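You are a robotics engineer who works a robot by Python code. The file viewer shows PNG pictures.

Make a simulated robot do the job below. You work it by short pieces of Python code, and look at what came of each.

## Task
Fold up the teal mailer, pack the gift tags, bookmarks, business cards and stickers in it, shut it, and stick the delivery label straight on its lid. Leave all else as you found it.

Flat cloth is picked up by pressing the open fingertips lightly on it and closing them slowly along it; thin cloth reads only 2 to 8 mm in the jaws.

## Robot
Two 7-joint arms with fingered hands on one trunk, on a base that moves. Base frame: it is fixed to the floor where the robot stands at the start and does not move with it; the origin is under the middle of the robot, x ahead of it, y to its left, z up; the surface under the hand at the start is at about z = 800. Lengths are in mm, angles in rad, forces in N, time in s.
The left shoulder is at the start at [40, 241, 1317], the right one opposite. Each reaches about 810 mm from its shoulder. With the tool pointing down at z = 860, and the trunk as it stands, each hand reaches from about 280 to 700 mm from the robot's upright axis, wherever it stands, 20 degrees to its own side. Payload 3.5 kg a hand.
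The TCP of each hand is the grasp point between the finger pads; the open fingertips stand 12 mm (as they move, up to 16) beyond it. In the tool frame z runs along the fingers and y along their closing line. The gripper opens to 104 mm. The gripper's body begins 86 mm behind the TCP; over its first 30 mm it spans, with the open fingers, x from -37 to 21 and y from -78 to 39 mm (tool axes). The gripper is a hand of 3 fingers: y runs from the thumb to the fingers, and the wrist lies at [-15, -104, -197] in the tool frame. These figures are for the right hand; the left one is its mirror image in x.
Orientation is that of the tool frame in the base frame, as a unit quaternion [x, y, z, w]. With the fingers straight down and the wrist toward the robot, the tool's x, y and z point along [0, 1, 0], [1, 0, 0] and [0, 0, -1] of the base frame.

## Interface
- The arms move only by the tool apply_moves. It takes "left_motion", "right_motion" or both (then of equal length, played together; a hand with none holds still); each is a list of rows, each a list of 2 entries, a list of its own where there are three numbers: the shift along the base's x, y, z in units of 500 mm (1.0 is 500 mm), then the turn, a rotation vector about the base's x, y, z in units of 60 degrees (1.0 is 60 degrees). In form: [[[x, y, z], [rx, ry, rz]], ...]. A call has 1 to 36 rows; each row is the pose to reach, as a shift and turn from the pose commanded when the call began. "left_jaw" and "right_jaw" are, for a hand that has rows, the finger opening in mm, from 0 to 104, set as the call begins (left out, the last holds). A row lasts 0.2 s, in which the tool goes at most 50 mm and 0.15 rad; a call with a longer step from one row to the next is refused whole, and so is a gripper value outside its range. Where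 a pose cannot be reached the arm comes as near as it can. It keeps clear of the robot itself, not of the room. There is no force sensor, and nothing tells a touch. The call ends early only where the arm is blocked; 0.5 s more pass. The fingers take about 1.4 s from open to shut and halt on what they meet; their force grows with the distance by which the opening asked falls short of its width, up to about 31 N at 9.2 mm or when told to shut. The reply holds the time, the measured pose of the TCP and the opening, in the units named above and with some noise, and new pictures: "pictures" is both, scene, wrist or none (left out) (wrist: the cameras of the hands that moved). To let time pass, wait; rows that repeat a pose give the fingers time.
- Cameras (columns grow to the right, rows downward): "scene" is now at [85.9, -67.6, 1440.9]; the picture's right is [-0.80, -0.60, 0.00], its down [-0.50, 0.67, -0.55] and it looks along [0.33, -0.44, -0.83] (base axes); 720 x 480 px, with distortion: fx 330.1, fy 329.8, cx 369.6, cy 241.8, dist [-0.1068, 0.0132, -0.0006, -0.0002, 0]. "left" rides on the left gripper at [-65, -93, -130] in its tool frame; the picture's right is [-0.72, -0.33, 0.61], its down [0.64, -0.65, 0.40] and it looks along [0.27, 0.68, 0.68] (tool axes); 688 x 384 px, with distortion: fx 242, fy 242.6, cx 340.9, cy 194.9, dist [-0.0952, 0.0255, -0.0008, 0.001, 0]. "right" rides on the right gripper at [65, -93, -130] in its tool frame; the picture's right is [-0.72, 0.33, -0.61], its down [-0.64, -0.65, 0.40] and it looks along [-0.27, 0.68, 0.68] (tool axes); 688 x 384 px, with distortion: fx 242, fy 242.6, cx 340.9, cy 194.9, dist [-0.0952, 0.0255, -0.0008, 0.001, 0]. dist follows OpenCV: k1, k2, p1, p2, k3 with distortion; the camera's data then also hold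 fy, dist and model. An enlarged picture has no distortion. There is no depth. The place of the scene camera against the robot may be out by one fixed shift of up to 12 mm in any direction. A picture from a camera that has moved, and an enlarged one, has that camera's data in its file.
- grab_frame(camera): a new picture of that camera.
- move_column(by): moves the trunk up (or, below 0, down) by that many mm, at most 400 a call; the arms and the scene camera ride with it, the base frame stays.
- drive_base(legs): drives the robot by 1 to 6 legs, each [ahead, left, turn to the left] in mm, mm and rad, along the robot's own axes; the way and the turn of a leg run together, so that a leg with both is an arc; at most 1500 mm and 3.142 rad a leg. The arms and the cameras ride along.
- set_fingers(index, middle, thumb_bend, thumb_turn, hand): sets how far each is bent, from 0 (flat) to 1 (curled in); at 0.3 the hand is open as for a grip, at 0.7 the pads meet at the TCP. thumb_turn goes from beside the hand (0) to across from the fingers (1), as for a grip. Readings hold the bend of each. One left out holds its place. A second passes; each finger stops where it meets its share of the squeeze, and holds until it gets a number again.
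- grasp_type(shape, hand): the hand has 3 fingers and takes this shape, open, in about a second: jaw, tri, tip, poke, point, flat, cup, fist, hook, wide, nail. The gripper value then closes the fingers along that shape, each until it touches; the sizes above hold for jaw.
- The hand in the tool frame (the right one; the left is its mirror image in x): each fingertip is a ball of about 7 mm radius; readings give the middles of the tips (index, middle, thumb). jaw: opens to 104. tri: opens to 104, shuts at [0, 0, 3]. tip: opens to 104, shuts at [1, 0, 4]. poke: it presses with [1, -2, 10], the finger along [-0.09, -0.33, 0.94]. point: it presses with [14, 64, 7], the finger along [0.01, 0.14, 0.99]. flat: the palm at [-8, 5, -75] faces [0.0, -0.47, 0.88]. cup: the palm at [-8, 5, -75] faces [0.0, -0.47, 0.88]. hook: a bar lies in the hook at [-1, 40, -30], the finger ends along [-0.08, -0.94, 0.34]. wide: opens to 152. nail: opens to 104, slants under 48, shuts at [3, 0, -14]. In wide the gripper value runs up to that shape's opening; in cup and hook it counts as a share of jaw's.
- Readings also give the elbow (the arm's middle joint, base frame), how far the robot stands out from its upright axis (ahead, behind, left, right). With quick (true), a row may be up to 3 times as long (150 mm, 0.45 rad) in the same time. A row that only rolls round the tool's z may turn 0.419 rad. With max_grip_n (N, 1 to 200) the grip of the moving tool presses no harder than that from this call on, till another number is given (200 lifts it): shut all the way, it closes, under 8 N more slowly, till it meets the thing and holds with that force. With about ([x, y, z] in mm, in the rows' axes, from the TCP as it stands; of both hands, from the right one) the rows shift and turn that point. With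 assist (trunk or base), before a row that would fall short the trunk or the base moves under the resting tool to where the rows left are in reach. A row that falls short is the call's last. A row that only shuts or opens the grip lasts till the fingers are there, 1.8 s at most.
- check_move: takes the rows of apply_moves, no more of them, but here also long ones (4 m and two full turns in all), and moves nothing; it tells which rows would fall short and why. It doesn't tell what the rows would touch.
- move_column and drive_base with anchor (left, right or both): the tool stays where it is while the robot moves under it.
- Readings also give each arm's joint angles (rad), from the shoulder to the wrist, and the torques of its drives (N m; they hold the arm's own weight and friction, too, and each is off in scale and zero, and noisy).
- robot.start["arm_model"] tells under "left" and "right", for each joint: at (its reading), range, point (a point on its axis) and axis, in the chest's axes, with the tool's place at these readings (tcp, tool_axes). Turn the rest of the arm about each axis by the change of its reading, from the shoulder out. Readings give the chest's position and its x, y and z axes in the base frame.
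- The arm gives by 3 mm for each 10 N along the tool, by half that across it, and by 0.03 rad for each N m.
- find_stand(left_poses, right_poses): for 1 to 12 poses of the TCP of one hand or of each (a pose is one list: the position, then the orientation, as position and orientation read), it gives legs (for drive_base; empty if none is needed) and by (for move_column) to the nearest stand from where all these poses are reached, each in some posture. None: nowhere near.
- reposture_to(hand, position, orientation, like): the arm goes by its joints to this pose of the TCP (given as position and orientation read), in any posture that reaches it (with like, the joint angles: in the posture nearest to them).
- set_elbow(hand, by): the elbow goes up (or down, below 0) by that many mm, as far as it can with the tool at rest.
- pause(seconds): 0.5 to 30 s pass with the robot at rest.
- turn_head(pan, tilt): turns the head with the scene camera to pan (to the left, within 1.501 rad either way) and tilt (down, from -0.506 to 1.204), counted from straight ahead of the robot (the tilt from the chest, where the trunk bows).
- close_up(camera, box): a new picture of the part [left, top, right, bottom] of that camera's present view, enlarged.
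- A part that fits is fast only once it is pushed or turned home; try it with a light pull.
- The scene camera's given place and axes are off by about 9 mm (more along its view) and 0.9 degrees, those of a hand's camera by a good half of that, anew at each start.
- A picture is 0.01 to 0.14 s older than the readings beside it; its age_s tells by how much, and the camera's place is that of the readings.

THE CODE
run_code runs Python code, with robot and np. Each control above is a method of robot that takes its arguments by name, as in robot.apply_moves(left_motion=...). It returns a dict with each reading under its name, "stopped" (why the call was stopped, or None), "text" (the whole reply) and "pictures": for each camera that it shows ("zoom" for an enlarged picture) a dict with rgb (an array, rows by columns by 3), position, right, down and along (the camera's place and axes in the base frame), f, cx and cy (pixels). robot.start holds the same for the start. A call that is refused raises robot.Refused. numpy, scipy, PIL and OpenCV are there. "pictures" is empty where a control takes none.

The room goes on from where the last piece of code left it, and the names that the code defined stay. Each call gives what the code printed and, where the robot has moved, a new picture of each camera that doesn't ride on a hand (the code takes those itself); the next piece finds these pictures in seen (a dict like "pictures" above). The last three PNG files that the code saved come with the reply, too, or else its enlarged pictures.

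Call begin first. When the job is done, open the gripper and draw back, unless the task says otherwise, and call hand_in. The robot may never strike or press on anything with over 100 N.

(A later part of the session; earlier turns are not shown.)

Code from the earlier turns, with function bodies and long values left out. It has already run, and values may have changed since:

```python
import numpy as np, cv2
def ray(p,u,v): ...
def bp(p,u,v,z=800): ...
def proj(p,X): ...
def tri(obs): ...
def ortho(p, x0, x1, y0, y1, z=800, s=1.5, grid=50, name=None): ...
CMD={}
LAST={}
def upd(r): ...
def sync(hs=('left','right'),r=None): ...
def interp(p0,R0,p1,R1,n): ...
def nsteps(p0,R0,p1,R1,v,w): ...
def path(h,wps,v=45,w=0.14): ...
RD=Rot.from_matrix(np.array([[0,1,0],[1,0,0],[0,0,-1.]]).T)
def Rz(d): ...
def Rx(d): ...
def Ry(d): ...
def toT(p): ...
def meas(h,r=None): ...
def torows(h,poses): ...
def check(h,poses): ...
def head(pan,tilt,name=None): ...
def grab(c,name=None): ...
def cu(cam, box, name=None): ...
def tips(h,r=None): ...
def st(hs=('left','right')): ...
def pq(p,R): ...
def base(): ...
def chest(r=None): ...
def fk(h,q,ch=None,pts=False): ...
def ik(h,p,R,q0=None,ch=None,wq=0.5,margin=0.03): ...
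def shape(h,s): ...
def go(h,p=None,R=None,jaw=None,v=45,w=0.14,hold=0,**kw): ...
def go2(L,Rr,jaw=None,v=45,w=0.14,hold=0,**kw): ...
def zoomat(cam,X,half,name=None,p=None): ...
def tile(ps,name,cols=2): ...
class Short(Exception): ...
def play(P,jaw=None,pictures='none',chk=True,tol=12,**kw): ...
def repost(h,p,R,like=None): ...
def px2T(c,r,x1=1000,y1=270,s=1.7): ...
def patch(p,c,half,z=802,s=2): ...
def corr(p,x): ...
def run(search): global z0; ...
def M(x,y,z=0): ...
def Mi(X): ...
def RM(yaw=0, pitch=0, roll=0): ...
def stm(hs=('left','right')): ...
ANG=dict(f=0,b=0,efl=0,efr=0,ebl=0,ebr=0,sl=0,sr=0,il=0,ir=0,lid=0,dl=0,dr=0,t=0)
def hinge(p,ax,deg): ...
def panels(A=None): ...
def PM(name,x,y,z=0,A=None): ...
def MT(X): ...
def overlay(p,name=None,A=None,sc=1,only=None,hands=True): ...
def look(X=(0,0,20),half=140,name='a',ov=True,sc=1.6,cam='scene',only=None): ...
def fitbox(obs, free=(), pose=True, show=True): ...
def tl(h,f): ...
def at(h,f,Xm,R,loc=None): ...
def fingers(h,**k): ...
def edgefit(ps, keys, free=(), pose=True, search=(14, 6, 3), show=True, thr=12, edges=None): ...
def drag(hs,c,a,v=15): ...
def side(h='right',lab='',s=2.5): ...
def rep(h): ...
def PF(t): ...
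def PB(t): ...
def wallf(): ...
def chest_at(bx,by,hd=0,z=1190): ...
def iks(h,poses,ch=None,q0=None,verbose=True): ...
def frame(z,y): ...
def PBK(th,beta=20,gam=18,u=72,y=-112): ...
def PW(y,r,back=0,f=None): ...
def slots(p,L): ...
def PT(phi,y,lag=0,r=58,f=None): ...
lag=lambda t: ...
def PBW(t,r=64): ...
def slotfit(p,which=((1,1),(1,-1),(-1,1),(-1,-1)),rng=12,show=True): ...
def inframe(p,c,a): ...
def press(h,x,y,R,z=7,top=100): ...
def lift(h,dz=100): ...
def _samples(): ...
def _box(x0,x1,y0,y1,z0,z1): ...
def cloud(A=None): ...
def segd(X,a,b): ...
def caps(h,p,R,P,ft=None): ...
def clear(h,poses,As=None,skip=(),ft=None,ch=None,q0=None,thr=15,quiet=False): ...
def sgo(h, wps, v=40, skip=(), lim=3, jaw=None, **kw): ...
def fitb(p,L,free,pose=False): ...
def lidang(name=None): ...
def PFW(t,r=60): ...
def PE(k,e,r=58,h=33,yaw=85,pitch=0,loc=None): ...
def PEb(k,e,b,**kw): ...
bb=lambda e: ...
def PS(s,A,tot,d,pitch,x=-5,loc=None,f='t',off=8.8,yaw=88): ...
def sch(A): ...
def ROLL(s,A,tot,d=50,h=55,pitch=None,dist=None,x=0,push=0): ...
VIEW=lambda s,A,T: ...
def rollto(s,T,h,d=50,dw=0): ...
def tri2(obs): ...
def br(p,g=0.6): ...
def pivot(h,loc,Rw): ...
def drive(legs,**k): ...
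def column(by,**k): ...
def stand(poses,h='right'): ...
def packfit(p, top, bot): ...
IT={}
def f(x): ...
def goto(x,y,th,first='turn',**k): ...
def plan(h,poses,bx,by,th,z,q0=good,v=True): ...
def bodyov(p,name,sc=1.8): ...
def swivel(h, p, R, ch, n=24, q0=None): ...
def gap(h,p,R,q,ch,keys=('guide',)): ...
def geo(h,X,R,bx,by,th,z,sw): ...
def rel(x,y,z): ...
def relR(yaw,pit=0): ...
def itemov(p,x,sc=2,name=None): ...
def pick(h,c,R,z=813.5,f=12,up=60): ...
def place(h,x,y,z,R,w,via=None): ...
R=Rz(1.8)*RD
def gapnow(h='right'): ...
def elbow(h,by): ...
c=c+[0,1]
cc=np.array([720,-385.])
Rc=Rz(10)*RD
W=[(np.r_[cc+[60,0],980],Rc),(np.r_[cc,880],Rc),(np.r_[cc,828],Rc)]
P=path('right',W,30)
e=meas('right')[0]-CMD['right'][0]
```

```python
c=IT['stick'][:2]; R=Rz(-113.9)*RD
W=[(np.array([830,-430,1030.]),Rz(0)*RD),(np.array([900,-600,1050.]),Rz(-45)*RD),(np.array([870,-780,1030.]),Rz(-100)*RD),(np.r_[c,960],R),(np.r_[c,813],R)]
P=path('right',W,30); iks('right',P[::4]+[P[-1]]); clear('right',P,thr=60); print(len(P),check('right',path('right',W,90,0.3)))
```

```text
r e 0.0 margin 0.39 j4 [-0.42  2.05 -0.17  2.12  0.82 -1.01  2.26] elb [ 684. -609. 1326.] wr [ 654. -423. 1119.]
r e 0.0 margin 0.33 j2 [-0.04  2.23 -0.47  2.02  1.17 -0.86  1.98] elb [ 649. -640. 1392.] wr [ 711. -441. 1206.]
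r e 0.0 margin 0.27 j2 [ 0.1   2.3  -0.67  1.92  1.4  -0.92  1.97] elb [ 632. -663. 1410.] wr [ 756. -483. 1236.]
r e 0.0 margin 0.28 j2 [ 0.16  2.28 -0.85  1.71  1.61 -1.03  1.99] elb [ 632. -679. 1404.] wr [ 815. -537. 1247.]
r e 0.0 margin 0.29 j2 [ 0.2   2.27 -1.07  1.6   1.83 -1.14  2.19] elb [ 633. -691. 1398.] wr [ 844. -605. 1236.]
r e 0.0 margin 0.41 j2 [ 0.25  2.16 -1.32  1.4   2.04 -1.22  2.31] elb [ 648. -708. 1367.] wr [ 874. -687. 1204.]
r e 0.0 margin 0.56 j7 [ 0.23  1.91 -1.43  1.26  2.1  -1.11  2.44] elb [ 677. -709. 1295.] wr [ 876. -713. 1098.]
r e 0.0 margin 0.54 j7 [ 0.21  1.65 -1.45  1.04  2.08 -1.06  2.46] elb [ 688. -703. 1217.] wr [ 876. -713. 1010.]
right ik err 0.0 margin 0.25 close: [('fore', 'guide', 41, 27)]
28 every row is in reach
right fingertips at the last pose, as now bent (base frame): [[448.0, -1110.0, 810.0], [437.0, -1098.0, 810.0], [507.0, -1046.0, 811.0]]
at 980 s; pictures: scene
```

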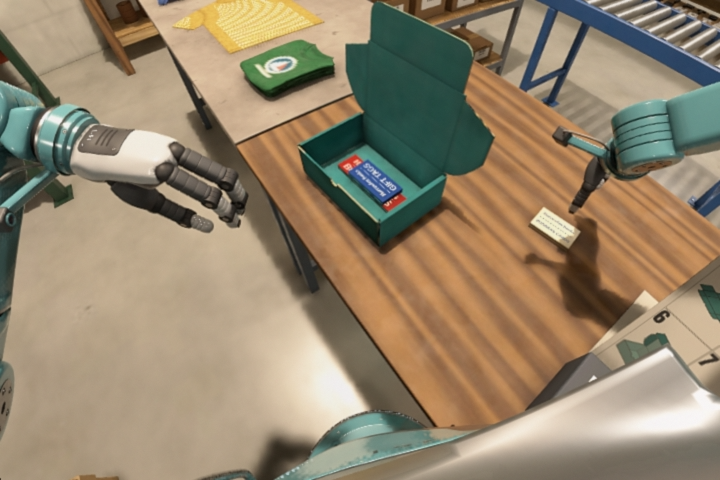

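```python
sgo('right',W[:2],v=28,lim=20); gapnow()
sgo('right',W[2:4],v=22,lim=20,jaw=76); gapnow()
elbow('right',15)
sgo('right',[(np.r_[c,880],R)],v=15,lim=20); gapnow()
z=zoomat('right',np.r_[c,807],90); tile([itemov(z,IT['stick'],1.3),br(zoomat('left',[760,-650,1080],70))],'a',cols=1)
```

```text
gap (138, 'thb1') S [ 397. -614. 1223.] E [ 630. -678. 1406.] W [ 816. -539. 1250.] q [ 0.16  2.29 -0.86  1.7   1.63 -1.02  1.97]
gap (102, 'palm') S [ 397. -613. 1223.] E [ 660. -713. 1336.] W [ 877. -714. 1159.] q [ 0.26  2.05 -1.42  1.32  2.13 -1.19  2.38]
elbow None [1.5 1.7 0.6]
gap (102, 'palm') S [ 398. -612. 1222.] E [ 662. -706. 1337.] W [ 878. -713. 1159.] q [ 0.22  2.05 -1.41  1.32  2.15 -1.17  2.37]
gap (84, 'fore') S [ 398. -612. 1222.] E [ 681. -705. 1278.] W [ 878. -712. 1079.] q [ 0.19  1.85 -1.42  1.2   2.11 -1.09  2.43]
at 988 s; pictures: scene, a.png
```

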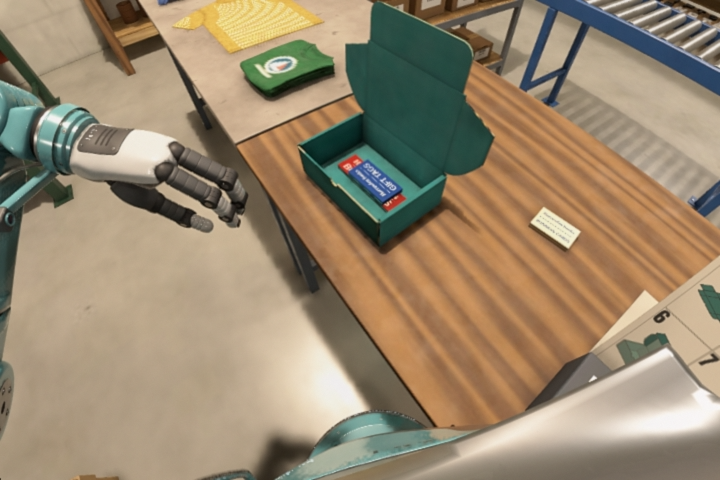

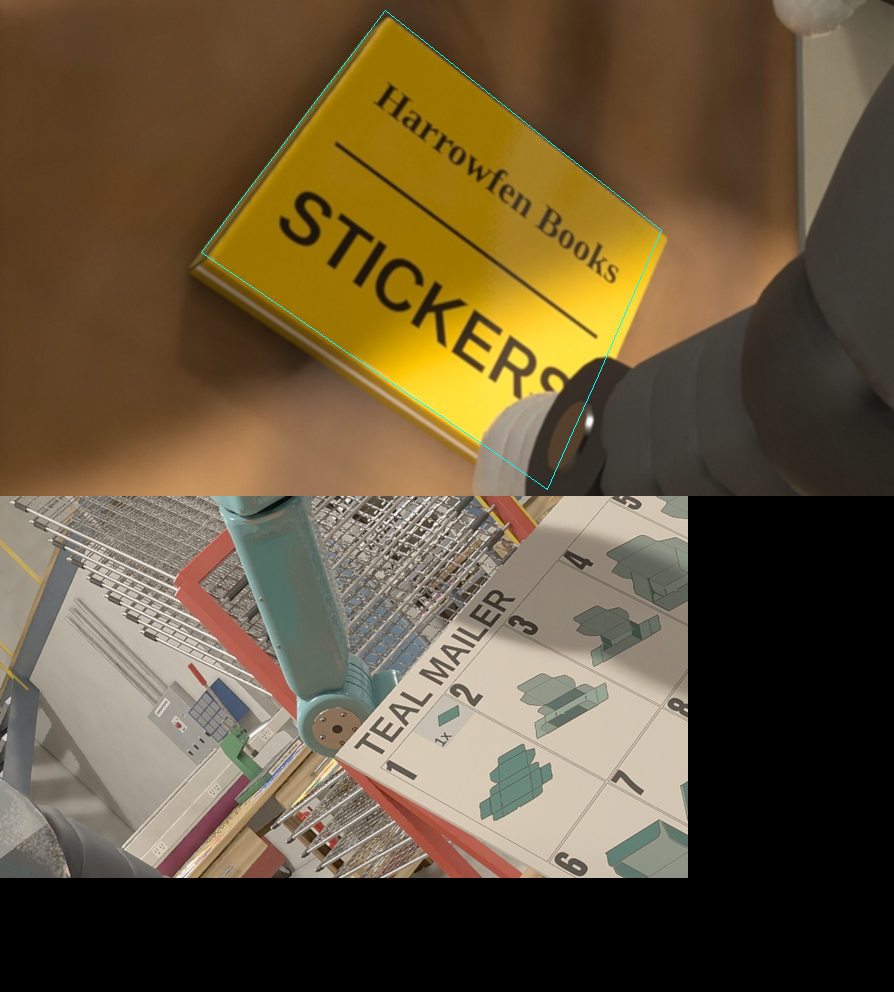

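```python
c=c+[-1.5,0.5]
sgo('right',[(np.r_[c,845],R)],v=12,lim=15); gapnow()
pick('right',c,R,z=810.5,f=12,up=70); gapnow()
grab('right','a')
```

```text
gap (62, 'fore') S [ 398. -612. 1222.] E [ 686. -704. 1249.] W [ 876. -712. 1043.] q [ 0.18  1.75 -1.42  1.14  2.1  -1.06  2.46]
right ik err 0.0 margin 0.53 close: [('fore', 'guide', 39, 1)]
right tcp [ 846.9 -815.4  813.3] err [2.  0.4 2.8] [0.1 0.1 0.3] w 76.6 elbow [ 689. -701. 1217.] q [0.176, 1.644, -1.412, 1.038, 2.08, -1.052, 2.456]
   tips [[834.2, -858.5, 809.2], [819.3, -852.2, 808.9], [865.4, -773.7, 810.1]]
w 50.2
w 49.9
w 50.0
right tcp [ 845.7 -814.   882.6] err [0.8 1.8 2.1] [ 0.3 -0.1  0.2] w 50.0 elbow [ 678. -704. 1283.] q [0.185, 1.861, -1.417, 1.229, 2.119, -1.077, 2.438]
   tips [[839.9, -844.6, 878.8], [822.9, -838.0, 877.8], [859.7, -782.8, 879.6]]
gap (84, 'fore') S [ 398. -612. 1222.] E [ 681. -705. 1282.] W [ 875. -713. 1080.] q [ 0.18  1.86 -1.42  1.23  2.12 -1.08  2.44]
at 996 s; pictures: scene, a.png
```

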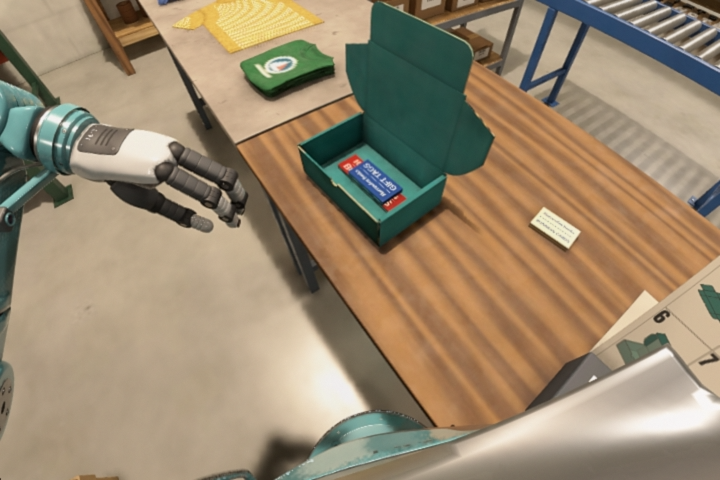

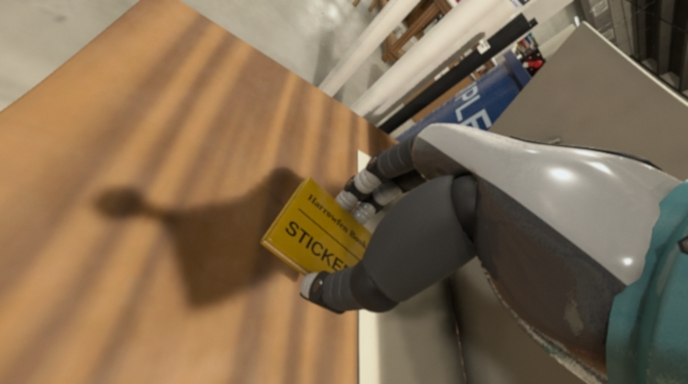

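```python
sgo('right',[W[3],W[2]],v=20,lim=20); gapnow()
sgo('right',[W[1],(np.array([850,-430,1060.]),Rz(10)*RD)],v=22,lim=20); gapnow(); print(LAST['right_grip_width'])
column(120)
elbow('right',-150)
sgo('right',[(rel(430,-330,1190),relR(5))],v=22,lim=15); gapnow(); print(LAST['right_grip_width'])
sgo('left',[(rel(400,150,1170),relR(-80,10)),(rel(340,300,1160),relR(-45,0))],v=30)
st()
```

```text
gap (125, 'mid1') S [ 398. -612. 1222.] E [ 642. -693. 1383.] W [ 875. -674. 1229.] q [ 0.18  2.22 -1.26  1.4   2.09 -1.2   2.22]
gap (162, 'thb1') S [ 397. -612. 1222.] E [ 632. -668. 1405.] W [ 751. -461. 1258.] q [ 0.13  2.27 -0.56  1.89  1.38 -0.74  1.53]
49.2
chest [ 155. -579. 1344.] None
elbow None [1.  0.3 2.1]
gap (204, 'thb2') S [ 390. -635. 1343.] E [ 679. -726. 1323.] W [ 752. -461. 1379.] q [ 2.44  1.69 -2.2   1.82  0.93 -1.53  1.18]
gap (262, 'upper') S [ 390. -636. 1343.] E [ 690. -658. 1378.] W [ 588. -398. 1388.] q [ 2.24  1.39 -2.08  2.21  1.26 -1.12  0.82]
49.1
left tcp [ -30.4 -177.2 1160.9] err [-2.1  2.   0.9] [0.5 0.2 0. ] w 30.7 elbow [-314. -366. 1216.] q [0.113, 1.107, 0.264, 2.339, 1.491, -1.478, -0.096]
   tips [[-7.9, -172.6, 1156.6], [-15.8, -157.6, 1157.5], [-50.8, -187.0, 1158.1]]
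right tcp [ 599.6 -294.1 1190.8] err [ 1.8 -1.5  0.8] [-0.   0.1  0.1] w 49.1 elbow [ 689. -662. 1376.] q [2.238, 1.395, -2.075, 2.206, 1.272, -1.117, 0.799]
   tips [[600.7, -263.2, 1186.7], [616.3, -266.4, 1187.1], [591.8, -327.9, 1187.1]]
at 1014 s; pictures: scene
```

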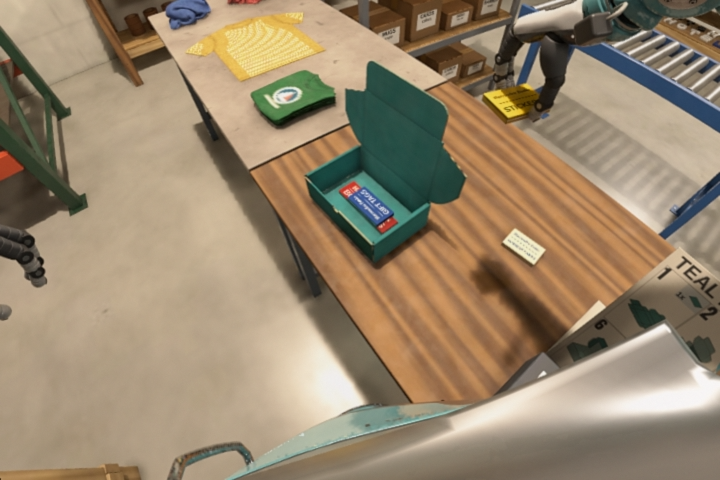

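```python
goto(40,-590,71.6); goto(30,-190,71.6); goto(30,-190,3); goto(20,-165,3); print(LAST['right_grip_width'])
column(-125)
elbow('right',-100)
head(0.05,0.92)
R=RM(0,0)
place('right',9,-8,34.5,R,66,via=[(M(-30,-170,150),R)])
sgo('right',[(M(-40,-200,170),RM(10,0)),(np.array([560,-390,960.]),Rz(10)*RD)],v=35)
p=look((0,0,40),130,'a',sc=1.4,only=('f','b'))
```

```text
base (array([  40. , -587.1]), np.float64(71.7)) None [494.0, 240.0, 592.0, 600.0]
took 1.5
base (array([  32.4, -192.9]), np.float64(71.0)) None [494.0, 240.0, 591.0, 601.0]
took 2.8
base (array([  30.9, -186.6]), np.float64(1.9)) None [494.0, 240.0, 590.0, 602.0]
took 4.4
base (array([  23.4, -168. ]), np.float64(3.0)) None [493.0, 240.0, 590.0, 602.0]
took 1.8
48.3
chest [  63. -162. 1217.] None
elbow None [ 0.4 -0.9 -2.4]
gap (207, 'mid1') S [  95. -401. 1217.] E [ 195. -667. 1111.] W [ 363. -503. 1264.] q [ 0.59  1.12 -0.07  2.3   1.11 -1.64  0.61]
right ik err 0.0 margin 0.41 close: [('mid1', 'b', 13, 1), ('mid1', 'lid', 14, 1), ('mid2', 'b', 16, 1), ('mid2', 'lid', 17, 1)]
right M [ 9.2 -6.9 36.4] err [-0.   0.2  0.3] [ 0.1 -0.2  0.2] w 49.2 tips [[39.5, -0.6, 32.4], [39.2, -17.6, 33.3], [-25.9, -7.3, 33.5]] q [0.86, 0.03, -1.2, 1.54, 0.1, -1.53, 1.18]
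65.1
at 1044 s; pictures: scene, a.png
```

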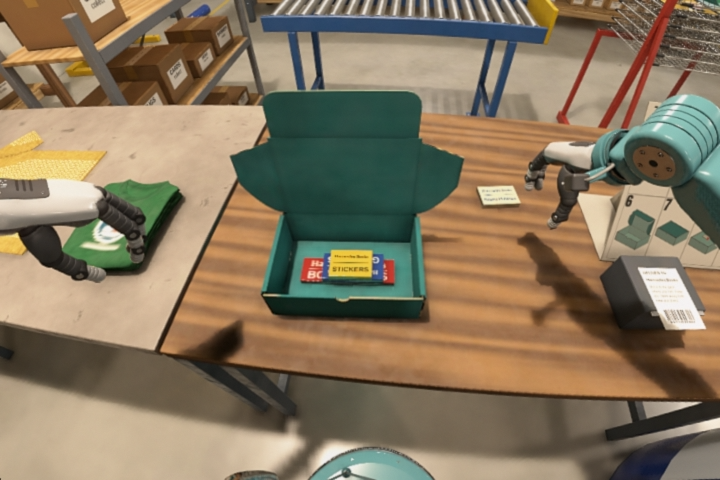

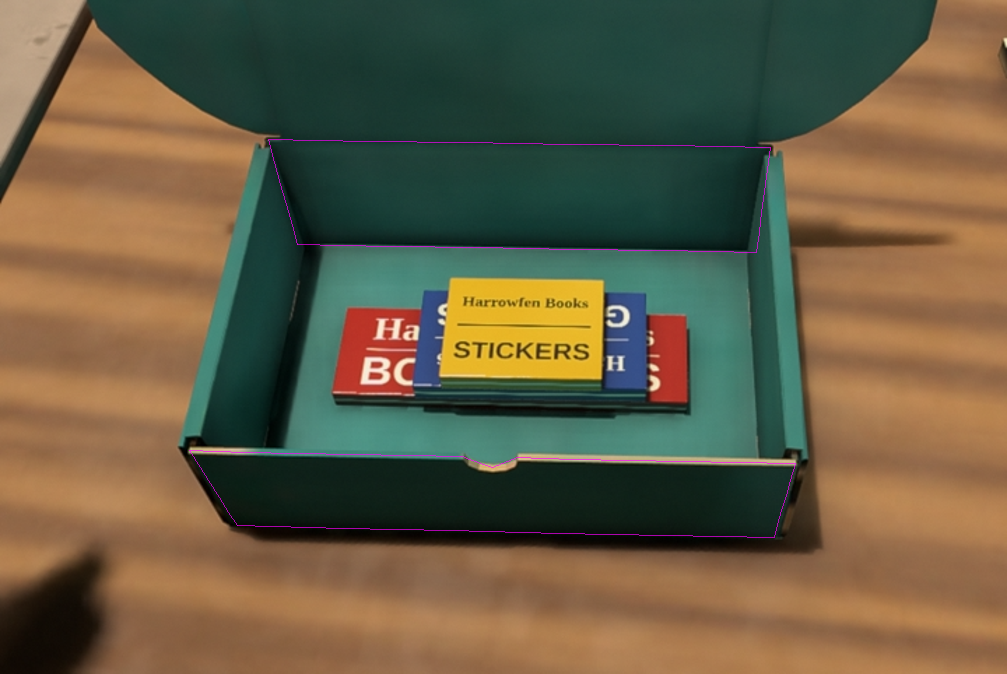

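```python
sgo('right',[(np.r_[cc,885],Rc)],v=25,jaw=74)
I=itemov(grab('right'),IT['cards'],1.2)
pick('right',cc+[1,0],Rc,z=812.5,f=14,up=70)
print(LAST['right_grip_width'])
if LAST['right_grip_width']>40:
    R=RM(0,0)
    place('right',9,-8,43,R,66,via=[(np.array([640,-390,950.]),Rc),(np.array([520,-370,960.]),Rc),(M(-30,-170,150),R)])
    sgo('right',[(M(-40,-200,170),RM(10,0)),(M(-70,-270,190),RM(30,0))],v=35)
p=look((0,0,40),130,'a',sc=1.4,only=('f','b')); I.save('b.png')
```

```text
right ik err 0.0 margin 0.66 close: []
right tcp [ 720.7 -385.3  811.8] err [-0.4  0.  -0.7] [-0.2 -0.4  0. ] w 72.6 elbow [ 349. -463. 1063.] q [1.077, 0.332, -0.808, 0.709, 0.74, -0.791, 0.112]
   tips [[763.2, -372.4, 808.1], [766.1, -388.3, 808.8], [677.1, -392.9, 808.5]]
w 49.6
w 49.2
w 48.8
right tcp [ 719.9 -386.7  881.5] err [-1.2 -1.4 -1. ] [-0.2 -0.4  0. ] w 48.8 elbow [ 349. -496. 1080.] q [1.124, 0.438, -0.829, 0.963, 0.745, -0.99, 0.229]
   tips [[750.0, -375.9, 877.9], [752.5, -391.9, 878.2], [687.3, -392.6, 878.7]]
48.8
right ik err 0.0 margin 0.41 close: [('mid1', 'b', 13, 1), ('mid1', 'lid', 13, 1), ('mid2', 'b', 16, 1), ('mid2', 'lid', 16, 1)]
right M [10.1 -7.8 50.3] err [ 0.7 -0.4  5.6] [ 0.2 -0.4  0.3] w 48.5 tips [[40.8, -2.4, 46.3], [40.7, -18.9, 47.3], [-23.7, -8.8, 47.4]] q [0.9, 0.04, -1.22, 1.58, 0.14, -1.57, 1.2]
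64.4
at 1069 s; pictures: scene, a.png, b.png
```

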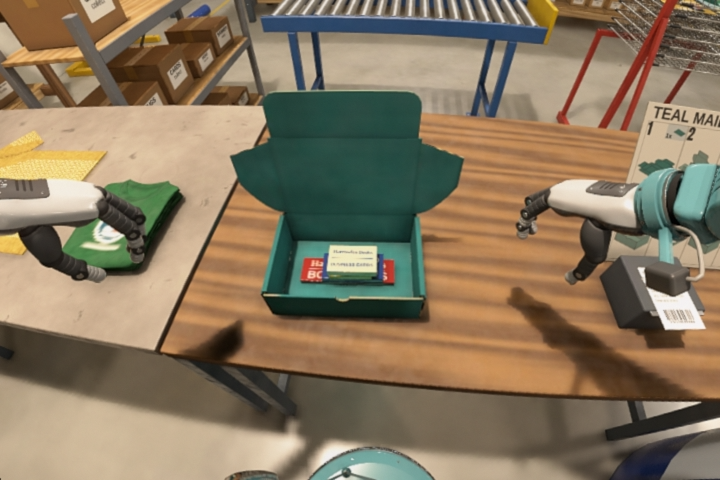

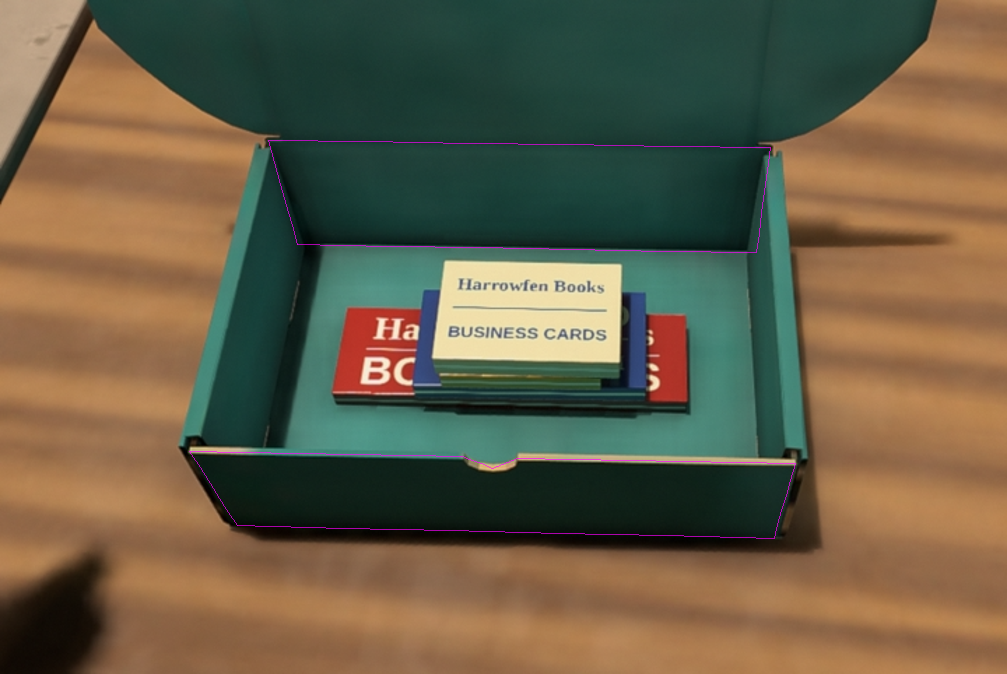

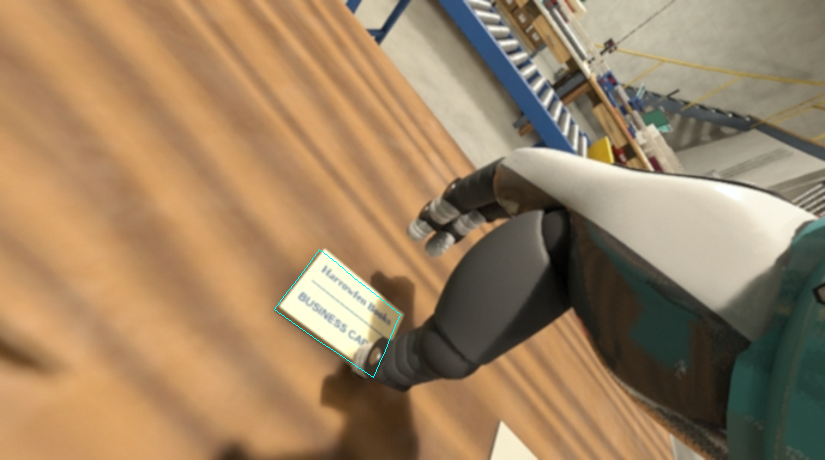

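```python
p=look((90,0,190),150,'a',sc=1.5)
def TK(t,pitch,y=-45,d=52,back=0,lid=None,b=None):
    A={'t':t}
    if lid is not None: A['lid']=lid
    if b is not None: A['b']=b
    X=PM('t',314.5+d+back,y,-0.8,A=A); R=RM(0,pitch)
    return M(*X)-R.apply([0,0,3.5]),R
seq=[(0,0,50),(0,0,0),(30,32,0),(60,55,0),(80,68,0),(100,80,0)]
P=[TK(t,pt,back=bk) for t,pt,bk in seq]
o=iks('right',P); clear('right',P,As=[{'t':s[0]} for s in seq],thr=25)
Rl=RM(-90,-4); iks('left',[(M(-45,121,130),Rl),(M(-45,121,9),Rl)]); print(ANG,base())
```

```text
r e 0.0 margin 0.23 j6 [ 1.6   0.02 -1.    1.33  0.71 -1.78  0.97] elb [ 396. -368. 1204.] wr [ 496. -142. 1336.]
r e 0.0 margin 0.27 j6 [ 1.49  0.06 -1.05  1.41  0.66 -1.73  1.02] elb [ 394. -378. 1172.] wr [ 493. -142. 1287.]
r e 0.0 margin 0.28 j6 [ 1.35  0.21 -1.31  1.93  0.09 -1.73  1.33] elb [ 383. -421. 1124.] wr [ 376. -150. 1196.]
r e 0.0 margin 0.25 j6 [ 1.28  0.24 -1.62  2.01 -0.47 -1.76  1.53] elb [ 371. -430. 1095.] wr [ 326. -154. 1093.]
r e 0.0 margin 0.22 j6 [ 1.23  0.22 -1.8   1.9  -0.77 -1.79  1.66] elb [ 364. -425. 1078.] wr [ 318. -154. 1025.]
r e 0.0 margin 0.17 j6 [ 1.19  0.17 -1.92  1.71 -1.   -1.83  1.8 ] elb [ 356. -413. 1062.] wr [ 326. -154.  961.]
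right ik err 0.0 margin 0.17 close: []
l e 0.0 margin 0.27 j6 [ 0.68  0.56 -0.41  1.88  1.29 -1.74 -0.79] elb [ 223.  238. 1009.] wr [ 446.  127. 1136.]
l e 0.0 margin 0.52 j6 [ 0.51  0.53 -0.49  1.68  1.15 -1.49 -1.04] elb [187. 227. 980.] wr [ 446.  127. 1015.]
{'f': 88.06552423243059, 'b': 85.52035620661097, 'efl': 91, 'efr': 91, 'ebl': 91, 'ebr': 91, 'sl': 88.96342377507261, 'sr': 90, 'il': 180, 'ir': 180, 'lid': 0.17206796252458265, 'dl': 0, 'dr': 0, 't': 0, 'pl': 78, 'pr': 88} (array([  23.3, -167.9]), np.float64(3.1))
at 1069 s; pictures: a.png
```

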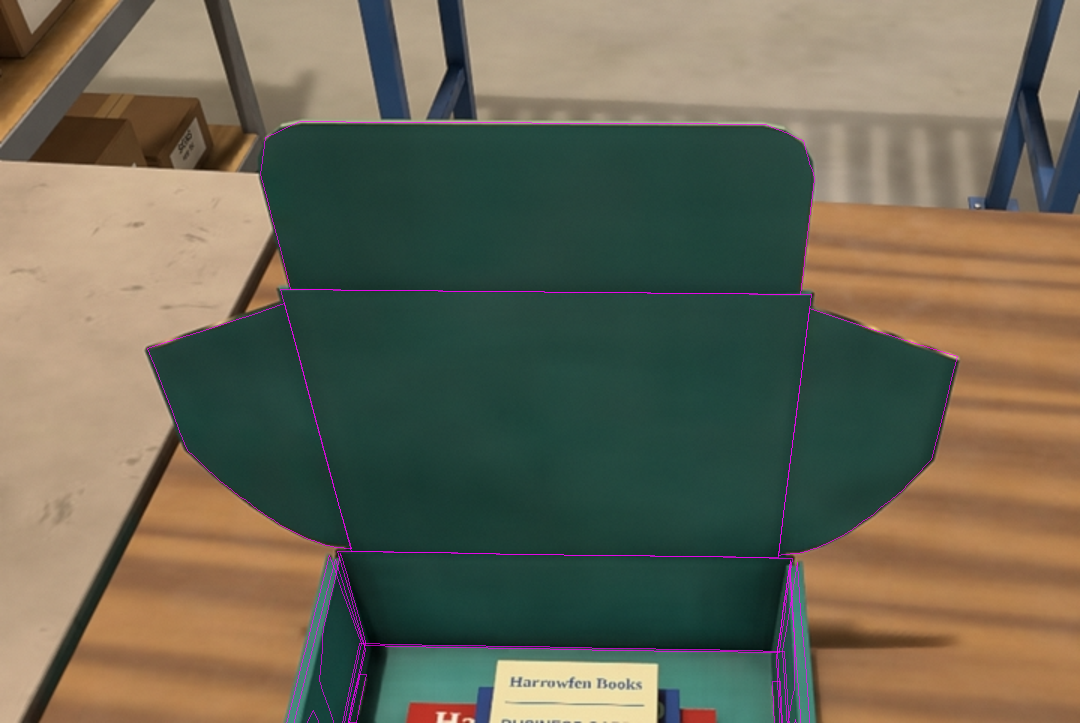

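```python
goto(20,-98,3,first='move')
Rl=RM(-90,-4)
sgo('left',[(M(-70,180,170),RM(-70,0)),(M(-46,121,125),Rl)],v=30,jaw=40)
clear('left',[(M(-46,121,60),Rl),(M(-46,121,14),Rl)],thr=15)
go('left',M(-46,121,20),Rl,v=18); go('left',M(-46,121,8),Rl,v=3,hold=1); rep('left')
P0=TK(0,5,back=55)
sgo('right',[(M(-40,-180,300),RM(10,5)),(M(40,-80,350),RM(0,5)),P0],v=35,jaw=34)
go('right',*TK(0,5),v=12); stm(['right'])
pr=grab('right'); overlay(pr,'a',sc=1.5,only=('t','lid'))
```

```text
base (array([ 19.7, -95.5]), np.float64(3.3)) None [476.0, 240.0, 596.0, 577.0]
took 1.3
left ik err 0.0 margin 0.62 close: [('idx2', 'base', 2, 1), ('mid2', 'base', 3, 1), ('palm', 'il', 7, 1), ('palm', 'sl', 11, 1), ('palm', 'efl', 12, 1), ('thb1', 'sl', 14, 1)]
l [[-53.1, 92.6, 7.6], [-36.5, 89.7, 8.4], [-46.7, 144.7, 12.7]] err [-1.  -3.8  5.5] [6.38, 4.4, 0.51, 0.07, -1.04, -0.28, 0.04] [0.56, 0.55, 0.54, 1.0]
right M [103.1 -47.  287.8] err [ 0.7 -2.   0.4] [ 0.3 -0.  -0.2] w 35.1 tips [[127.3, -40.8, 286.1], [127.2, -58.6, 285.9], [78.1, -46.8, 282.0]] q [1.59, 0.37, -1.26, 1.67, 0.82, -1.59, 1.16]
at 1080 s; pictures: scene, a.png
```

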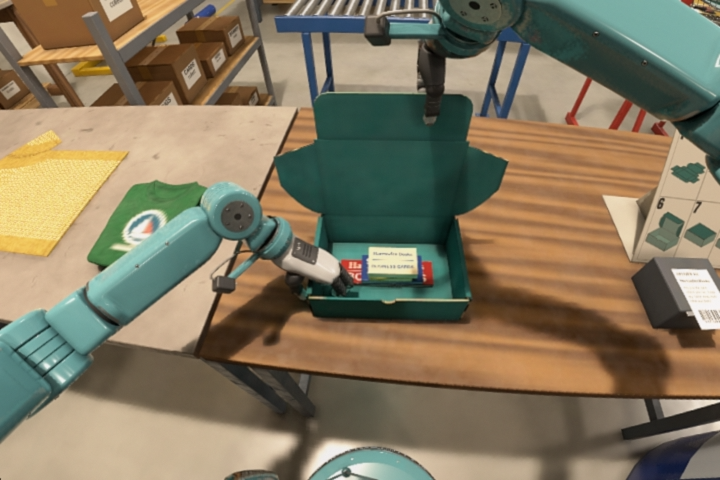

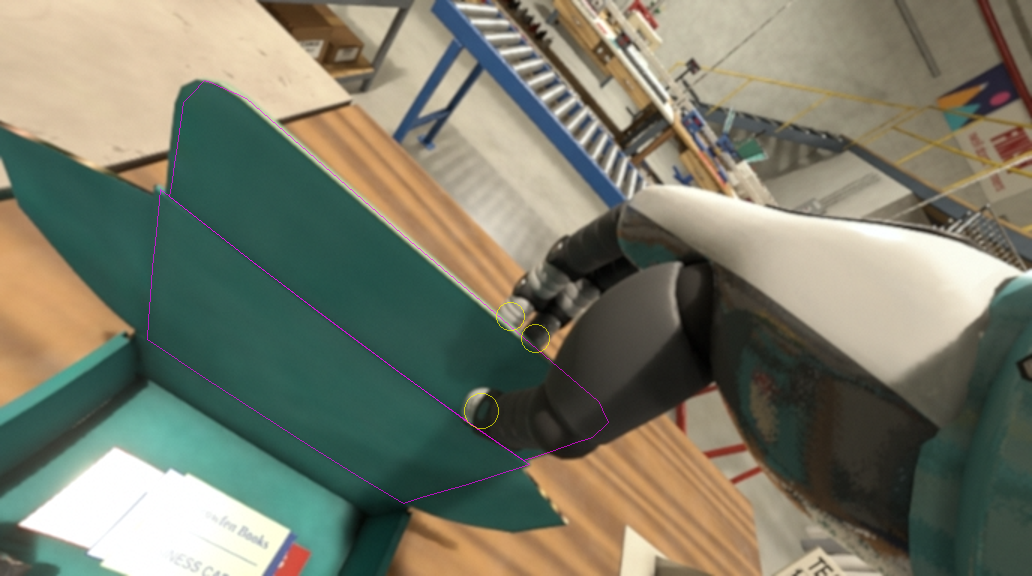

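```python
go('right',jaw=12,hold=2,max_grip_n=200); go('right',jaw=0,hold=3); print(LAST['right_grip_width']); rep('right')
P=[TK(t,pt,lid=l) for t,pt,l in ((1,10,1),(3,15,2),(6,20,3),(10,25,3),(15,29,3),(21,33,3),(28,37,3))]
play({'right':P}); rep('right'); print(LAST['right_grip_width'])
ANG.update(t=28,lid=3)
pr=grab('right'); overlay(pr,'a',sc=1.5,only=('t','lid','dl','dr','b'))
p=look((90,0,190),150,'b',sc=1.3)
```

```text
4.2
r [[109.7, -39.7, 287.4], [110.3, -57.7, 284.7], [98.3, -44.4, 287.5]] err [ 1.1 -0.8  0.6] [10.38, 0.24, 5.75, 1.05, -0.78, 0.25, 0.05] [0.71, 0.7, 0.69, 1.0]
r [[72.9, -38.8, 286.5], [74.3, -60.7, 286.4], [62.6, -45.1, 283.1]] err [ 0.3 -0.4  3.1] [6.79, 0.38, 3.65, 1.27, 0.17, 0.18, 0.05] [0.7, 0.7, 0.69, 1.0]
3.4
at 1086 s; pictures: scene, a.png, b.png
```

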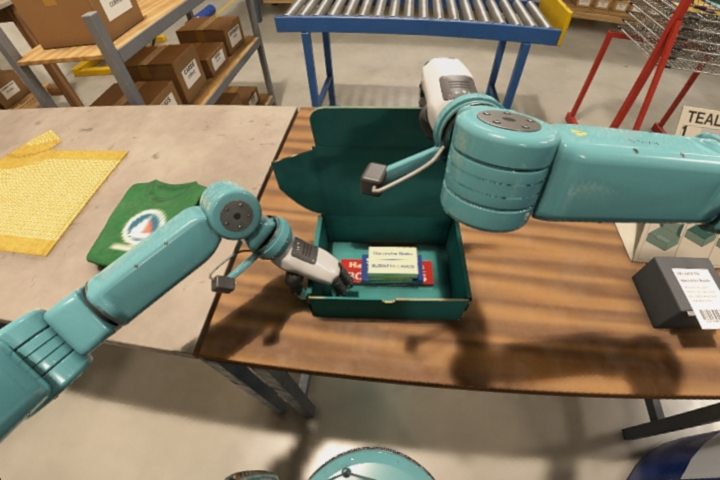

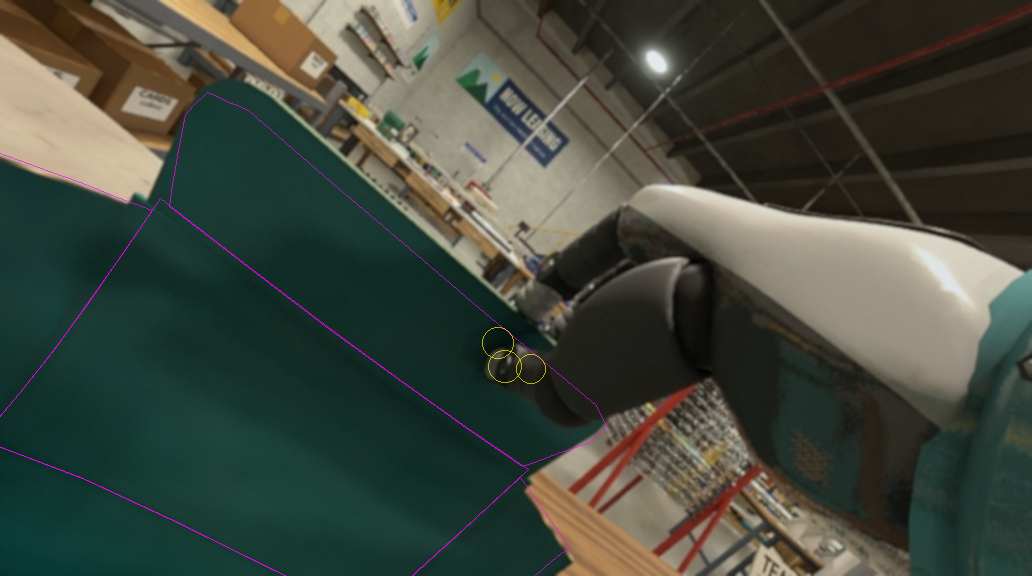

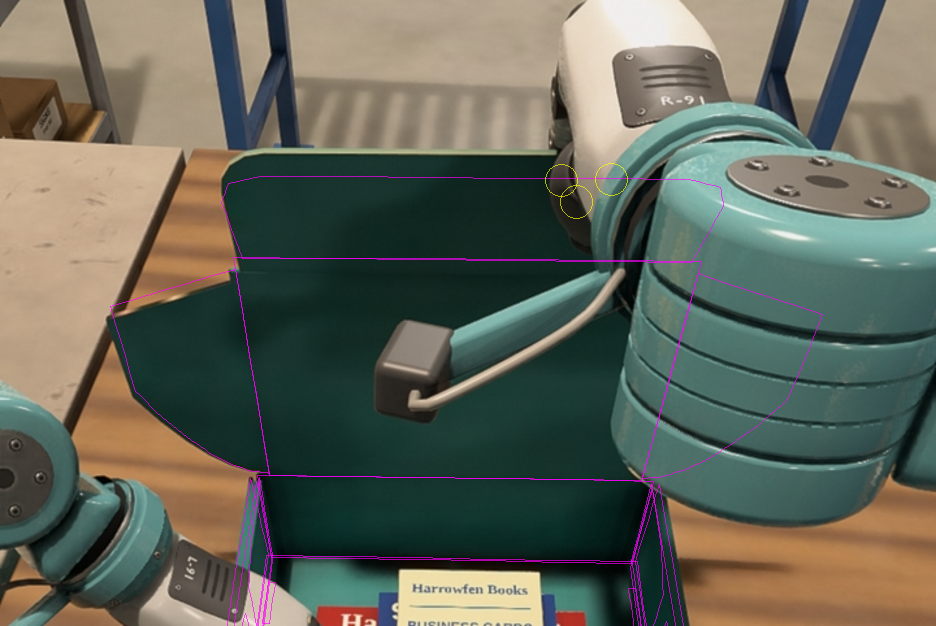

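```python
pr['sc']=1.5
def fit2(obs,free,pose=False): fitbox(obs,free=free,pose=pose)
fit2([(pr,133,197,'lid',315,114.5),(pr,236,82,'t',387,89),(pr,528,472,'lid',315,-114.5),(p,230,270,'lid',315,114.5),(p,108,317,'dl',284.5,183),(p,260,151,'t',387,89),(p,257,475,'b',158,122)],('b','lid','t'))
def pinchd(h='right'):
    X=Mi(meas(h)[0]+meas(h)[1].apply([0,0,3.5])); C=PM('t',314.5,X[1],-0.8); U=PM('t',315.5,X[1],-0.8)-C
    v=X-C; return round(v@U,1),round(np.cross(U,v)[1],1)
print(pinchd())
```

```text
box [490.3 -82.4] 3.86 {'b': 86.5, 'lid': 5.2, 't': 15.6} res mm [3.2 8.8 6.  0.3 0.5 6.  1.1]
(np.float64(51.1), np.float64(2.5))
at 1086 s; pictures: none, as the robot has not moved
```

```python
ANG.update(b=85.5,lid=3)
P=[TK(t,np.interp(t,[28,60,100],[37,57,80]),lid=3) for t in np.arange(32,71,4)]
play({'right':P}); rep('right'); rep('left'); print(LAST['right_grip_width'])
ANG.update(t=68,lid=3)
pr=grab('right'); overlay(pr,'a',sc=1.5,only=('t','lid','dl','dr','b'))
p=look((90,0,190),150,'b',sc=1.3)
```

```text
r [[44.9, -40.5, 264.3], [45.3, -57.6, 264.9], [38.8, -45.3, 255.9]] err [-1.  -0.1  5.4] [4.89, 0.5, 1.6, 1.5, 0.98, -0.14, 0.0] [0.71, 0.7, 0.69, 1.0]
l [[-51.4, 91.9, 9.3], [-34.6, 91.6, 9.0], [-45.3, 146.7, 13.9]] err [ 0.3 -1.8  6.7] [6.22, 2.38, -0.03, 0.85, -0.63, -0.06, 0.15] [0.54, 0.54, 0.54, 1.0]
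3.8
at 1088 s; pictures: scene, a.png, b.png
```

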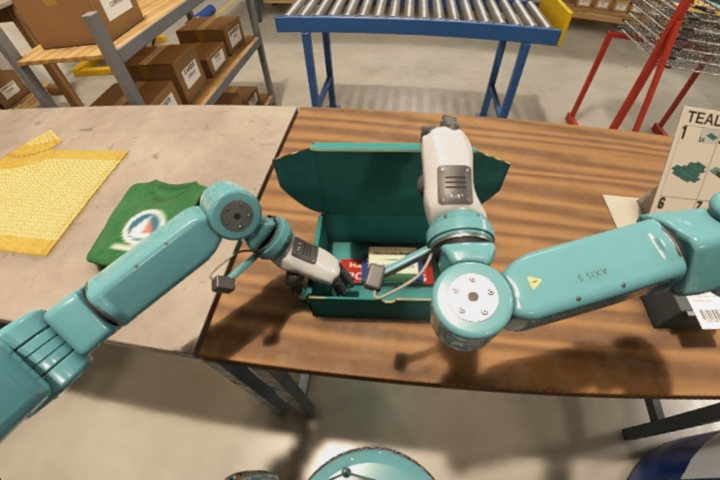

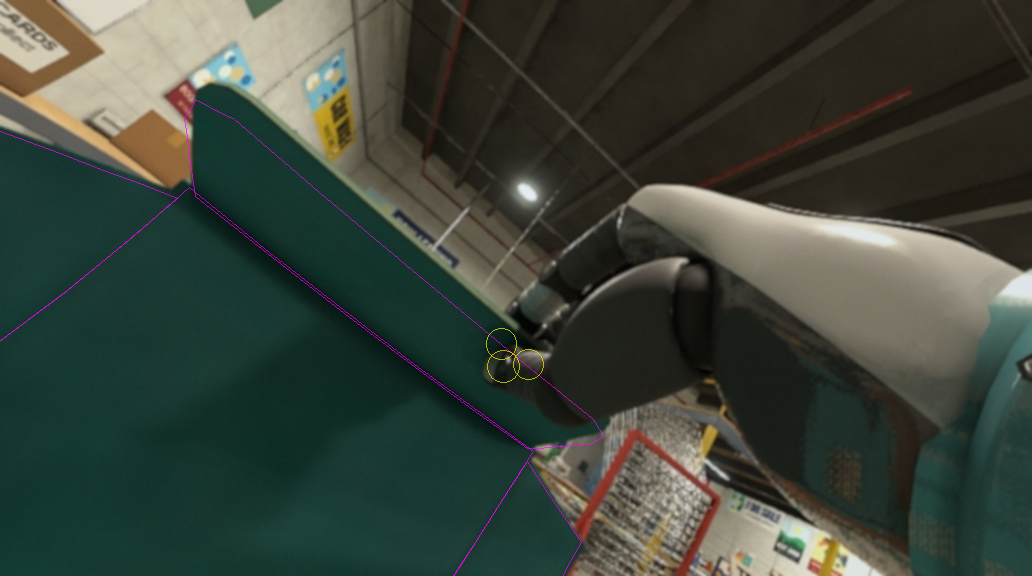

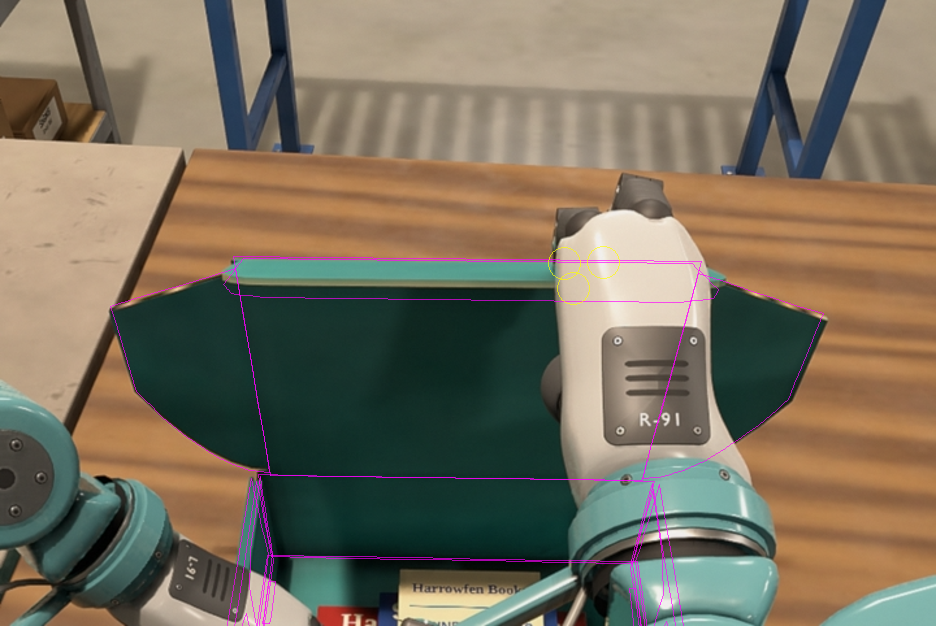

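```python
P=[TK(t,np.interp(t,[28,60,100,110],[37,57,80,85]),lid=3) for t in np.arange(72,107,4)]
play({'right':P}); rep('right'); rep('left'); print(LAST['right_grip_width'])
ANG.update(t=100,lid=3)
pr=grab('right'); overlay(pr,'a',sc=1.5,only=('t','lid','dl','dr','b'))
p=look((90,0,190),150,'b',sc=1.3)
```

```text
r [[38.0, -40.2, 232.6], [37.8, -58.1, 233.1], [35.7, -45.1, 220.1]] err [-2.   0.1  5.8] [4.53, 0.39, 1.86, 1.87, 1.28, 0.04, 0.07] [0.71, 0.71, 0.69, 1.0]
l [[-51.1, 91.8, 9.4], [-34.3, 91.5, 9.0], [-45.1, 146.6, 13.9]] err [ 0.5 -1.9  6.7] [6.19, 2.88, 0.0, 0.76, -0.58, -0.16, 0.14] [0.54, 0.54, 0.54, 1.0]
2.9
at 1090 s; pictures: scene, a.png, b.png
```

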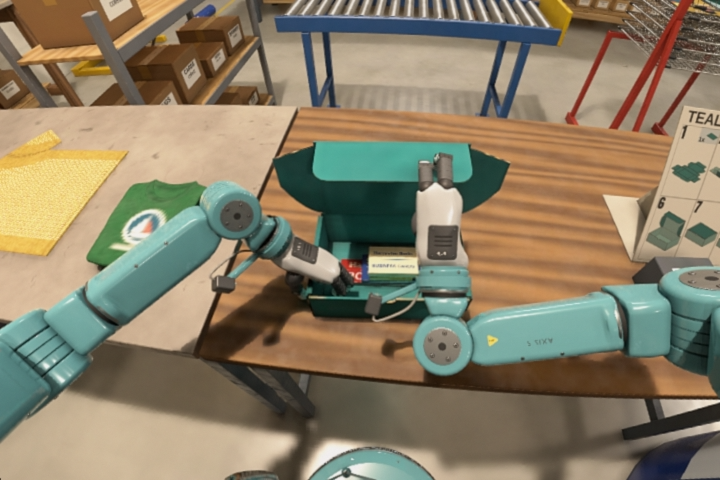

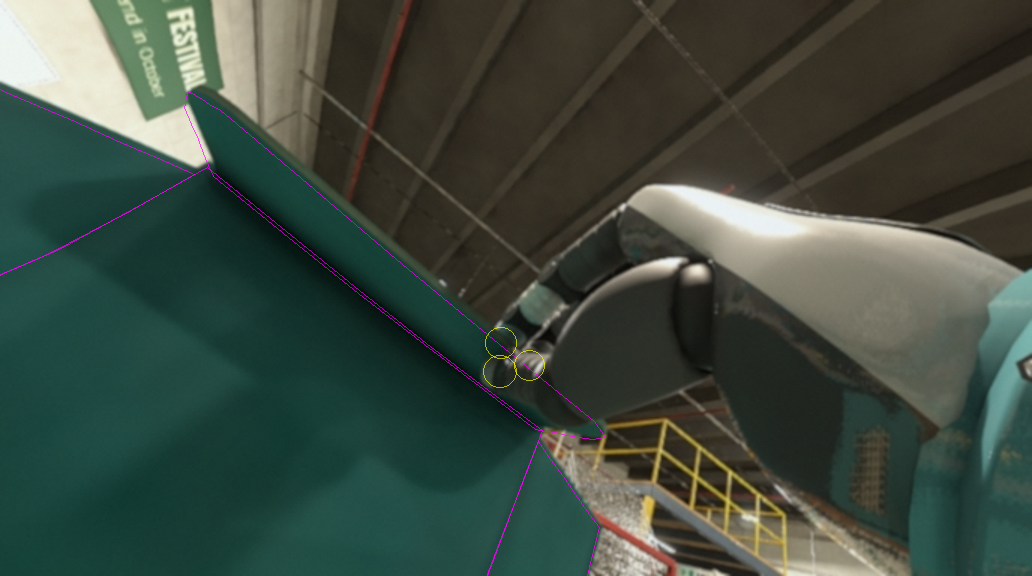

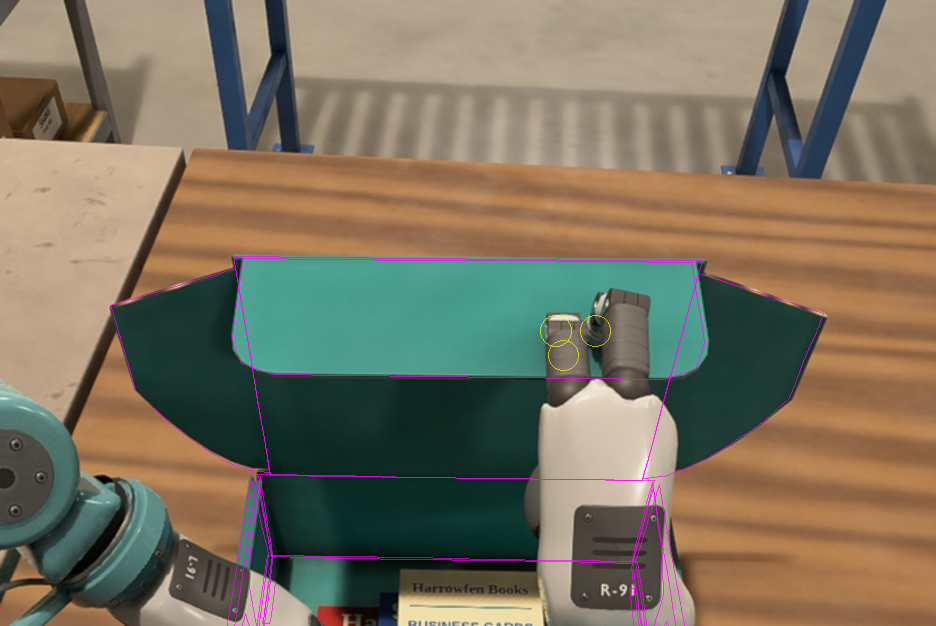

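```python
for t in (96,88,80,72,64):
    go('right',*TK(t,np.interp(t,[28,60,100,110],[37,57,80,85]),lid=2),v=5,w=0.06); rep('right')
go('right',jaw=14,hold=2); go('right',jaw=36,hold=3)
go('right',*TK(60,57,back=55,lid=2),v=12)
ANG.update(t=58,lid=1)
sgo('right',[(M(-60,-200,290),RM(20,45))],v=30)
p=look((90,0,190),150,'b',ov=False,sc=1.5)
```

```text
r [[40.1, -39.4, 239.6], [40.0, -57.3, 240.2], [36.9, -44.4, 227.4]] err [-1.9  0.9  4.8] [5.32, -0.23, 2.99, 2.79, 0.36, 0.09, 0.02] [0.71, 0.71, 0.69, 1.0]
r [[41.4, -40.7, 243.0], [41.6, -58.2, 244.8], [37.3, -45.3, 232.3]] err [-1.  -0.   2.2] [6.3, 0.36, 3.46, 2.8, -0.04, 0.12, 0.07] [0.71, 0.71, 0.69, 1.0]
r [[43.2, -39.9, 249.0], [42.8, -57.3, 249.3], [38.3, -44.6, 238.8]] err [-0.6  0.7  1.1] [6.81, 0.31, 3.97, 3.04, -0.3, 0.21, 0.03] [0.71, 0.71, 0.69, 1.0]
r [[47.0, -40.3, 255.5], [46.5, -57.6, 255.7], [41.1, -46.3, 245.6]] err [0.7 0.4 0.7] [6.75, 0.15, 4.26, 2.3, -0.71, -0.25, 0.03] [0.71, 0.71, 0.69, 1.0]
r [[50.7, -40.0, 263.3], [51.0, -59.2, 262.0], [45.4, -46.2, 251.7]] err [ 1.8 -1.2  0.5] [7.55, -0.03, 4.93, 2.49, -1.09, -0.23, 0.01] [0.71, 0.71, 0.69, 1.0]
Traceback (most recent call last):
  File "code187", line 6, in <module>
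    sgo('right',[(M(-60,-200,290),RM(20,45))],v=30)
    ~~~^^^^^^^^^^^^^^^^^^^^^^^^^^^^^^^^^^^^^^^^^^^^
Short: not moved: right hand would fall short: row 2, 3, 4, 5, 6 (row 2: joint 4 at its end (1 is at the shoulder); short by 21.0 mm and 0.052 rad; the last pose is in reach with the trunk moved by 100.0 mm; with assist the robot looks for a place from which the rows are in reach) |
at 1099 s; pictures: scene
```

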